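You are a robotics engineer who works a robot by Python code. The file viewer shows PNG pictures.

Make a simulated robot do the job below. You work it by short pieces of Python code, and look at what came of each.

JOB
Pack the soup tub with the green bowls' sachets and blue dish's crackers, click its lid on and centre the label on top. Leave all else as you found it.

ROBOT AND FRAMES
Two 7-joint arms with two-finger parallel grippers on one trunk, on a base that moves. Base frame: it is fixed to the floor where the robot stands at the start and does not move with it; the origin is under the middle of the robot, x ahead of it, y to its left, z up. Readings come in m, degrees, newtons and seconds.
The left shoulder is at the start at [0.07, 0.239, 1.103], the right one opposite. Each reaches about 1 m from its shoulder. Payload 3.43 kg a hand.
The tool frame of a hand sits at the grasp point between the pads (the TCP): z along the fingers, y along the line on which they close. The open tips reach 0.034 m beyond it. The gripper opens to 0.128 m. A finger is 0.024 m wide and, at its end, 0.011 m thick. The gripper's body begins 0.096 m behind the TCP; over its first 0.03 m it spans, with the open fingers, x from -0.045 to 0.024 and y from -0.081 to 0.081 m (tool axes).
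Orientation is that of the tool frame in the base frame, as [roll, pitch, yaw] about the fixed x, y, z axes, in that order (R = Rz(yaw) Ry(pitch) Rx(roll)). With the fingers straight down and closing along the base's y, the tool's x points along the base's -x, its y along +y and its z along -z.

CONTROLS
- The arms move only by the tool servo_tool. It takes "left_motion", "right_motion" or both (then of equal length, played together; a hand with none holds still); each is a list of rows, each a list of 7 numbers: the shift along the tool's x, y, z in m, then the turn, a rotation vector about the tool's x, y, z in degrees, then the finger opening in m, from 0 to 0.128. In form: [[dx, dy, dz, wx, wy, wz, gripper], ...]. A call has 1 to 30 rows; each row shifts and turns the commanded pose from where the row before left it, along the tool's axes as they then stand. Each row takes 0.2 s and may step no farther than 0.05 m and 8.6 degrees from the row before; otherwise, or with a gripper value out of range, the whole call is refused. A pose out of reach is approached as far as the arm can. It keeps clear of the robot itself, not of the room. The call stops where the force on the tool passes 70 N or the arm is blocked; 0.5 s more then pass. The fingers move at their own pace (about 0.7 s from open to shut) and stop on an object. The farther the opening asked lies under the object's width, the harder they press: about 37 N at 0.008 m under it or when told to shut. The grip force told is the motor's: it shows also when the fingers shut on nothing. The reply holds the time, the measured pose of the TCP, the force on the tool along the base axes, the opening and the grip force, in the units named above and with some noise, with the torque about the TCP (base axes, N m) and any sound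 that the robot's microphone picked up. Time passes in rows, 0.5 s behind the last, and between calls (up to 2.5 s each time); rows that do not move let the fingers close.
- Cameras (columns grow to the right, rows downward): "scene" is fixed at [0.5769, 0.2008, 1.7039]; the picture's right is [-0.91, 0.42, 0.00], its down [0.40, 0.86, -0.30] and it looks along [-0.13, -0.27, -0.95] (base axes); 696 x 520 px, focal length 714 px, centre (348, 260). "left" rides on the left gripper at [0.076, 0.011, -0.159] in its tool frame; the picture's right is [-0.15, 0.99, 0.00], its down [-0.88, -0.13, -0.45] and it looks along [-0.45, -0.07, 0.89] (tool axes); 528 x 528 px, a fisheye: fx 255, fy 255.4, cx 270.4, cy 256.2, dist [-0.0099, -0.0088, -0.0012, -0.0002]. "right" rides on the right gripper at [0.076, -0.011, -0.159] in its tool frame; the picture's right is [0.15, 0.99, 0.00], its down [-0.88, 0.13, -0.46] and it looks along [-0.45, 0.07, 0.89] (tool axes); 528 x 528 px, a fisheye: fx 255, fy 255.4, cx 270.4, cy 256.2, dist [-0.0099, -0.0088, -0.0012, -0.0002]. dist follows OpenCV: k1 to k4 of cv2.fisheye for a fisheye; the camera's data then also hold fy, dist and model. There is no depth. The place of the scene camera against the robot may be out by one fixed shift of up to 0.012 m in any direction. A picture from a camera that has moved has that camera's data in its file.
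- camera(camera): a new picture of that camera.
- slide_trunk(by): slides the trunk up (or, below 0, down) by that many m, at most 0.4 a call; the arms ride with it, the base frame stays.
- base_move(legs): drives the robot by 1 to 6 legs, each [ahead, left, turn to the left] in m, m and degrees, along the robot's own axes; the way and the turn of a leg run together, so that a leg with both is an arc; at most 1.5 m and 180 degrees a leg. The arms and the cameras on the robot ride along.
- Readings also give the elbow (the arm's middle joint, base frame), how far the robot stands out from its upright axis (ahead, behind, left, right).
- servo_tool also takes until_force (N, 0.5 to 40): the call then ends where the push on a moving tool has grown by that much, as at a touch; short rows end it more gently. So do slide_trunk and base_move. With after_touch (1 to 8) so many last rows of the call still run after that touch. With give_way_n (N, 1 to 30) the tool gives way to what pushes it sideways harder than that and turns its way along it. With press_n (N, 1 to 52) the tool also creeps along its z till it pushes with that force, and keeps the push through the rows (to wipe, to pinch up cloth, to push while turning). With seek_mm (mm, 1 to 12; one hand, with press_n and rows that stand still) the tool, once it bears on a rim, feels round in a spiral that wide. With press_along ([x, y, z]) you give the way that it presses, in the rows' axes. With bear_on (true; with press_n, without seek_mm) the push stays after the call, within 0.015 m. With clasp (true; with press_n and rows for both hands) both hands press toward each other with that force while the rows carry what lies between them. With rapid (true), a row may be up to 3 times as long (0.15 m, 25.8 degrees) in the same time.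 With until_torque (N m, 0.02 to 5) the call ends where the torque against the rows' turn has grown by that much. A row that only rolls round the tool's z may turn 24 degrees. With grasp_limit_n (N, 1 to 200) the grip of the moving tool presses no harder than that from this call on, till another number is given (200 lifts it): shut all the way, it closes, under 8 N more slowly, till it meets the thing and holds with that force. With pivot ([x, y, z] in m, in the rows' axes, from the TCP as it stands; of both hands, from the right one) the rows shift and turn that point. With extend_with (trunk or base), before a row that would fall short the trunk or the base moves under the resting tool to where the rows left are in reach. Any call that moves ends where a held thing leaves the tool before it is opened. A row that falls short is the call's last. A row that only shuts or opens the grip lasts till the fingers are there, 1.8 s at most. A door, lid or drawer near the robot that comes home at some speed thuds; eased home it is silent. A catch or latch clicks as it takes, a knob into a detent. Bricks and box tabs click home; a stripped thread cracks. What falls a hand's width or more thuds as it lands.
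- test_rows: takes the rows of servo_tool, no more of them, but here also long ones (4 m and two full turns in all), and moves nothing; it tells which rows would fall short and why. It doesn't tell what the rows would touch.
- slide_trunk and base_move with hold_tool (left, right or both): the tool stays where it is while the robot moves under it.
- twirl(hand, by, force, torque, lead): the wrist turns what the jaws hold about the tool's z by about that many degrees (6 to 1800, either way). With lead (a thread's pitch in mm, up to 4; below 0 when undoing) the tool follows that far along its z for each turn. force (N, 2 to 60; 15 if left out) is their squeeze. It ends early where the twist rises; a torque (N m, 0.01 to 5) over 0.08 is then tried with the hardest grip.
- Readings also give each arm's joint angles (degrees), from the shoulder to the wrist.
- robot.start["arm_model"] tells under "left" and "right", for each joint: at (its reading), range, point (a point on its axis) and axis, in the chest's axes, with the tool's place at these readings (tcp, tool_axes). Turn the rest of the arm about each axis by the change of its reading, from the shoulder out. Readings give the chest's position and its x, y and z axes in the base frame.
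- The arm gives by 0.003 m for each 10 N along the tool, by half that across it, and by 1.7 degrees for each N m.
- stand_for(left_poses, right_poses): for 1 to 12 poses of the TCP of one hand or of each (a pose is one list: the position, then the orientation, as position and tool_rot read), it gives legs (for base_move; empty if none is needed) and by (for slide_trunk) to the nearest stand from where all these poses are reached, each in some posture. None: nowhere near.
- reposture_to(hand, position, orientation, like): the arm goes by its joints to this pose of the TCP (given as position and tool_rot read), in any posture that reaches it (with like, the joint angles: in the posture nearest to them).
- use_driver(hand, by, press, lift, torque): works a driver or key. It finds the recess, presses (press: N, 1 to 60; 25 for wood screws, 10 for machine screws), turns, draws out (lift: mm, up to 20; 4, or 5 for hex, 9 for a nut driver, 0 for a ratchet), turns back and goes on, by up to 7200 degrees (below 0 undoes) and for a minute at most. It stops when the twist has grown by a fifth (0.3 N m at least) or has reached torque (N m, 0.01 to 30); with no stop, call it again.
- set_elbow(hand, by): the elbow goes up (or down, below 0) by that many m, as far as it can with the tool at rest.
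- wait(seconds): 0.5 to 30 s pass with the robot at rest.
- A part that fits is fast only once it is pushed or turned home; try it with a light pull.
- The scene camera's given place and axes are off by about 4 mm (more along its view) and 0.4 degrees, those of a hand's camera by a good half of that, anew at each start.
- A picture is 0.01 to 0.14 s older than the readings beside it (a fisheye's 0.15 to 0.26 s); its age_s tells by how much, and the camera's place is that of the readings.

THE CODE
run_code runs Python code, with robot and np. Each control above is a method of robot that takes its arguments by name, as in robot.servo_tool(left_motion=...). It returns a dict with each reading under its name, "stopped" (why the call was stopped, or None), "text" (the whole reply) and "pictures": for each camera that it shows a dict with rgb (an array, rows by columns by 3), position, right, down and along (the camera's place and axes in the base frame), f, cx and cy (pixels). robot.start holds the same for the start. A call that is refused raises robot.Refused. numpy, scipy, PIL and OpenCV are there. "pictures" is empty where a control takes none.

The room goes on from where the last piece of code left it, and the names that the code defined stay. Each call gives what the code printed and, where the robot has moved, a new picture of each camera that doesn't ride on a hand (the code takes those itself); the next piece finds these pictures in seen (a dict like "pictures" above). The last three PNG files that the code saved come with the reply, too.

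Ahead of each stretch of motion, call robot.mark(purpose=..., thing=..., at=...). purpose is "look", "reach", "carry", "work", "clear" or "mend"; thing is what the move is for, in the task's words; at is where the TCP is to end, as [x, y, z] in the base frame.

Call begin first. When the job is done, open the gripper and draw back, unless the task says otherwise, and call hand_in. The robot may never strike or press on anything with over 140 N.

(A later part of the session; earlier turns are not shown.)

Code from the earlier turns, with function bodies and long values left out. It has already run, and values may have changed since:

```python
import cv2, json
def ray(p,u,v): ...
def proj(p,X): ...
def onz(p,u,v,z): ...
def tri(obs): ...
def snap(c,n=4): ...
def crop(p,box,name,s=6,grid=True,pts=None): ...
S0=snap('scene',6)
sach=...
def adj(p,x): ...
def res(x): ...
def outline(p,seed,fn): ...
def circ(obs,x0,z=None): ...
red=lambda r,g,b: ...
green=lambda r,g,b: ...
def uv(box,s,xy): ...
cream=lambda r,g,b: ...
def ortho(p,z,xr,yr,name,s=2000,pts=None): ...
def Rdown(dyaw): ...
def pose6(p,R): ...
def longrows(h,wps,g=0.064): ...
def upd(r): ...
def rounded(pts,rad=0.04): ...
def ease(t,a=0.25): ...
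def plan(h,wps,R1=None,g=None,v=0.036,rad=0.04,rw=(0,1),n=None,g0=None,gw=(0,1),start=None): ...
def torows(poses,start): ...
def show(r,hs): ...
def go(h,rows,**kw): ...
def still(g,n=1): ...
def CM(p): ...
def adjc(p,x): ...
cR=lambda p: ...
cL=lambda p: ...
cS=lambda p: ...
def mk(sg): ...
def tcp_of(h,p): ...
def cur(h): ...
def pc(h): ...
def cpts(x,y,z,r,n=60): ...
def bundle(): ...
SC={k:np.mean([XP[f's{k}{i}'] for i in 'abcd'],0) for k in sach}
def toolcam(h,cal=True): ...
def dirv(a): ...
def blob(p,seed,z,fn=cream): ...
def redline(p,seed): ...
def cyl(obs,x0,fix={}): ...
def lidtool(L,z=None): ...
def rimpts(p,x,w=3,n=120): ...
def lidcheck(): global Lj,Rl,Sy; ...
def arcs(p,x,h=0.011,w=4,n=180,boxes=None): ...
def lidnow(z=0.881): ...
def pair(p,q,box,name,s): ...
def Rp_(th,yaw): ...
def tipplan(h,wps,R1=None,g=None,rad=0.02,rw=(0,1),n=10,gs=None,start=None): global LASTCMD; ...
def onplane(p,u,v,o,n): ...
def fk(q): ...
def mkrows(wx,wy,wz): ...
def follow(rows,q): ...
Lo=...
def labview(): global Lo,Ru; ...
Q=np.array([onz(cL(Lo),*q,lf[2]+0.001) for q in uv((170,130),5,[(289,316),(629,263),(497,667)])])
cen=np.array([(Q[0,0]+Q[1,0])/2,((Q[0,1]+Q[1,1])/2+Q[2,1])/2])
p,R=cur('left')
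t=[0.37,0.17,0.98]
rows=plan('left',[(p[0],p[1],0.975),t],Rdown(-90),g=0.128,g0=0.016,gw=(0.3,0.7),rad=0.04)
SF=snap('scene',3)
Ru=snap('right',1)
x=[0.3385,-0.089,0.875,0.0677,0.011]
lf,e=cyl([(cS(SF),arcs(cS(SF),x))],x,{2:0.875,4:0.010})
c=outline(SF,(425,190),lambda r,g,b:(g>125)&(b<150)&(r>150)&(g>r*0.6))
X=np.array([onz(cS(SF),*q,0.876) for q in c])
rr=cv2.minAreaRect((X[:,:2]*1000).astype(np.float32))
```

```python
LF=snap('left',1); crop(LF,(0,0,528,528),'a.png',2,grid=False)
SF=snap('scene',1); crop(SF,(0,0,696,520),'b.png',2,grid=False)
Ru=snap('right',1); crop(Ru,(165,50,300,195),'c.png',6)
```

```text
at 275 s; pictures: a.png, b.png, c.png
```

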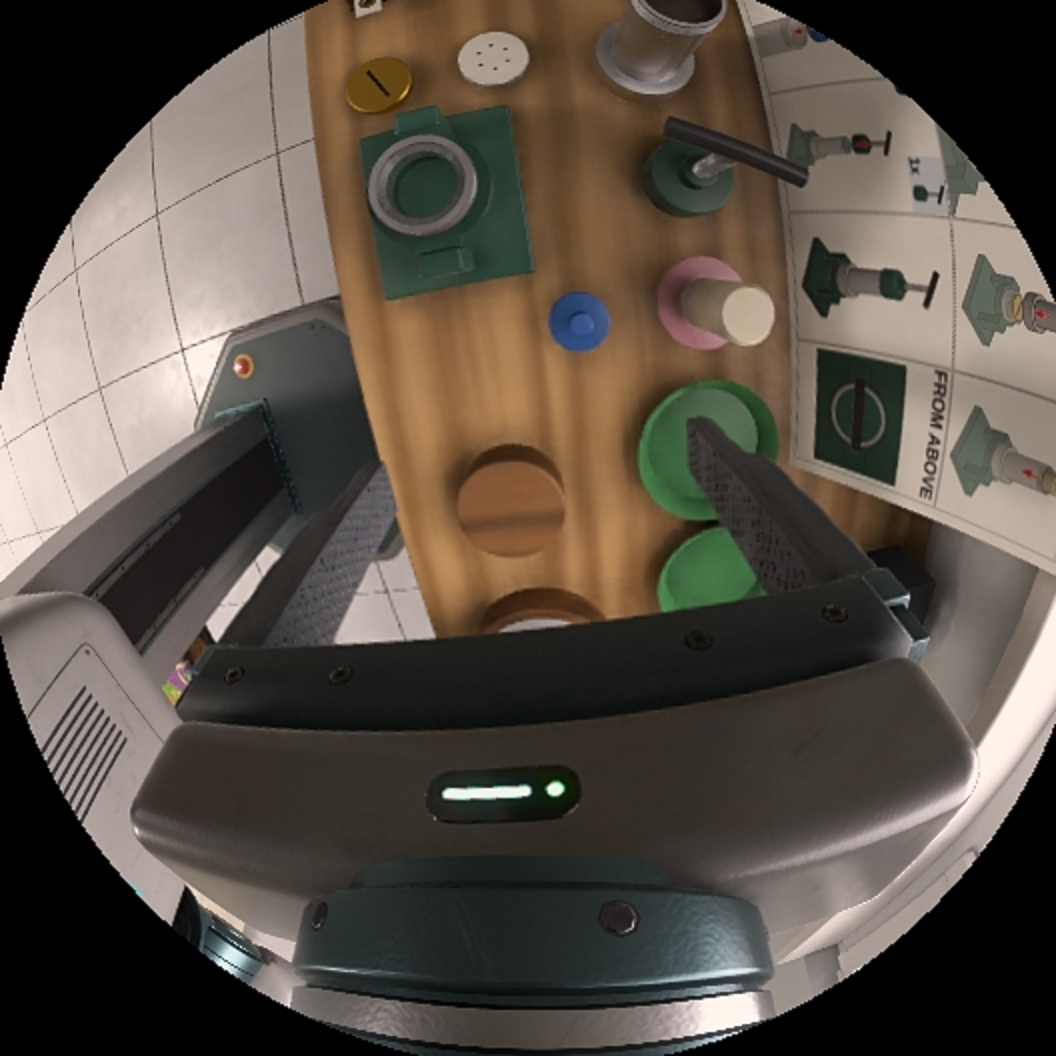

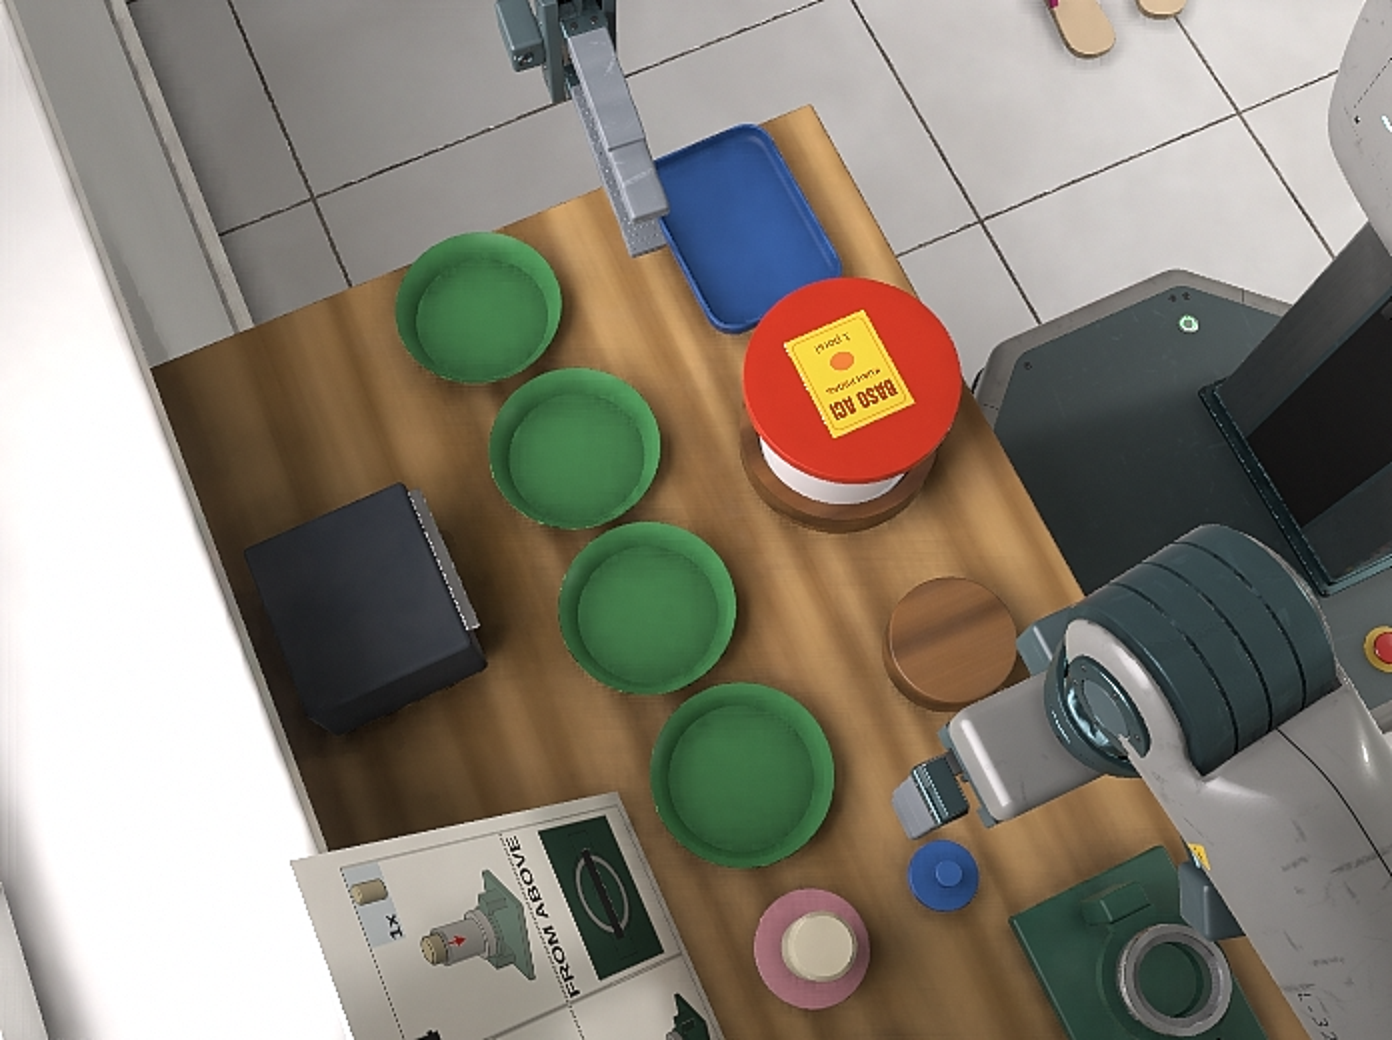

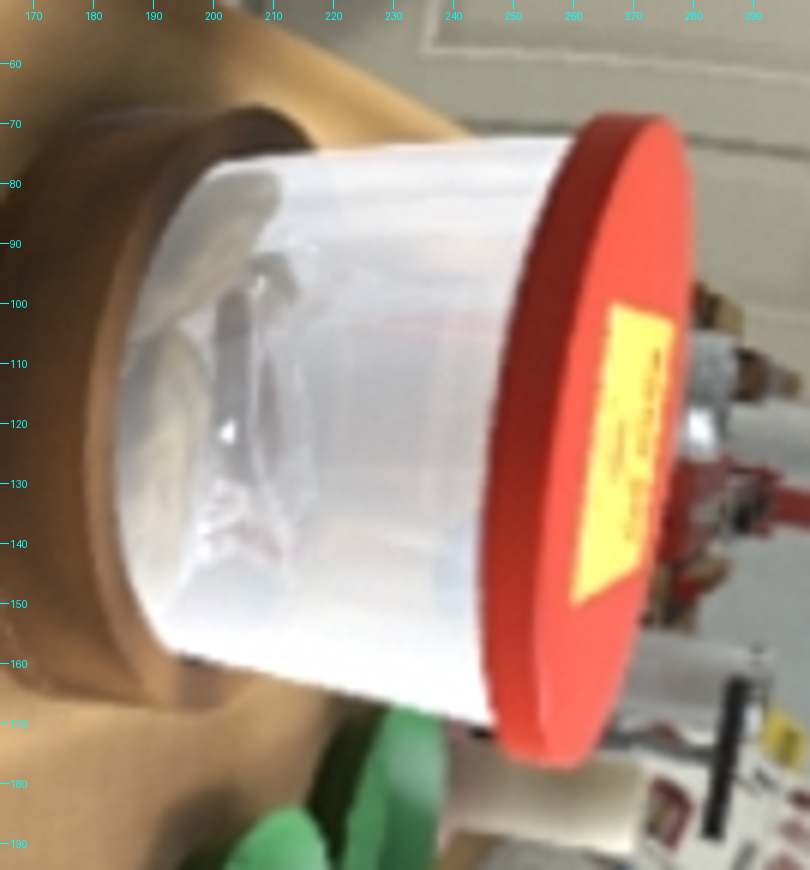

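Request:
hand_in()

```text
Handed in.
```

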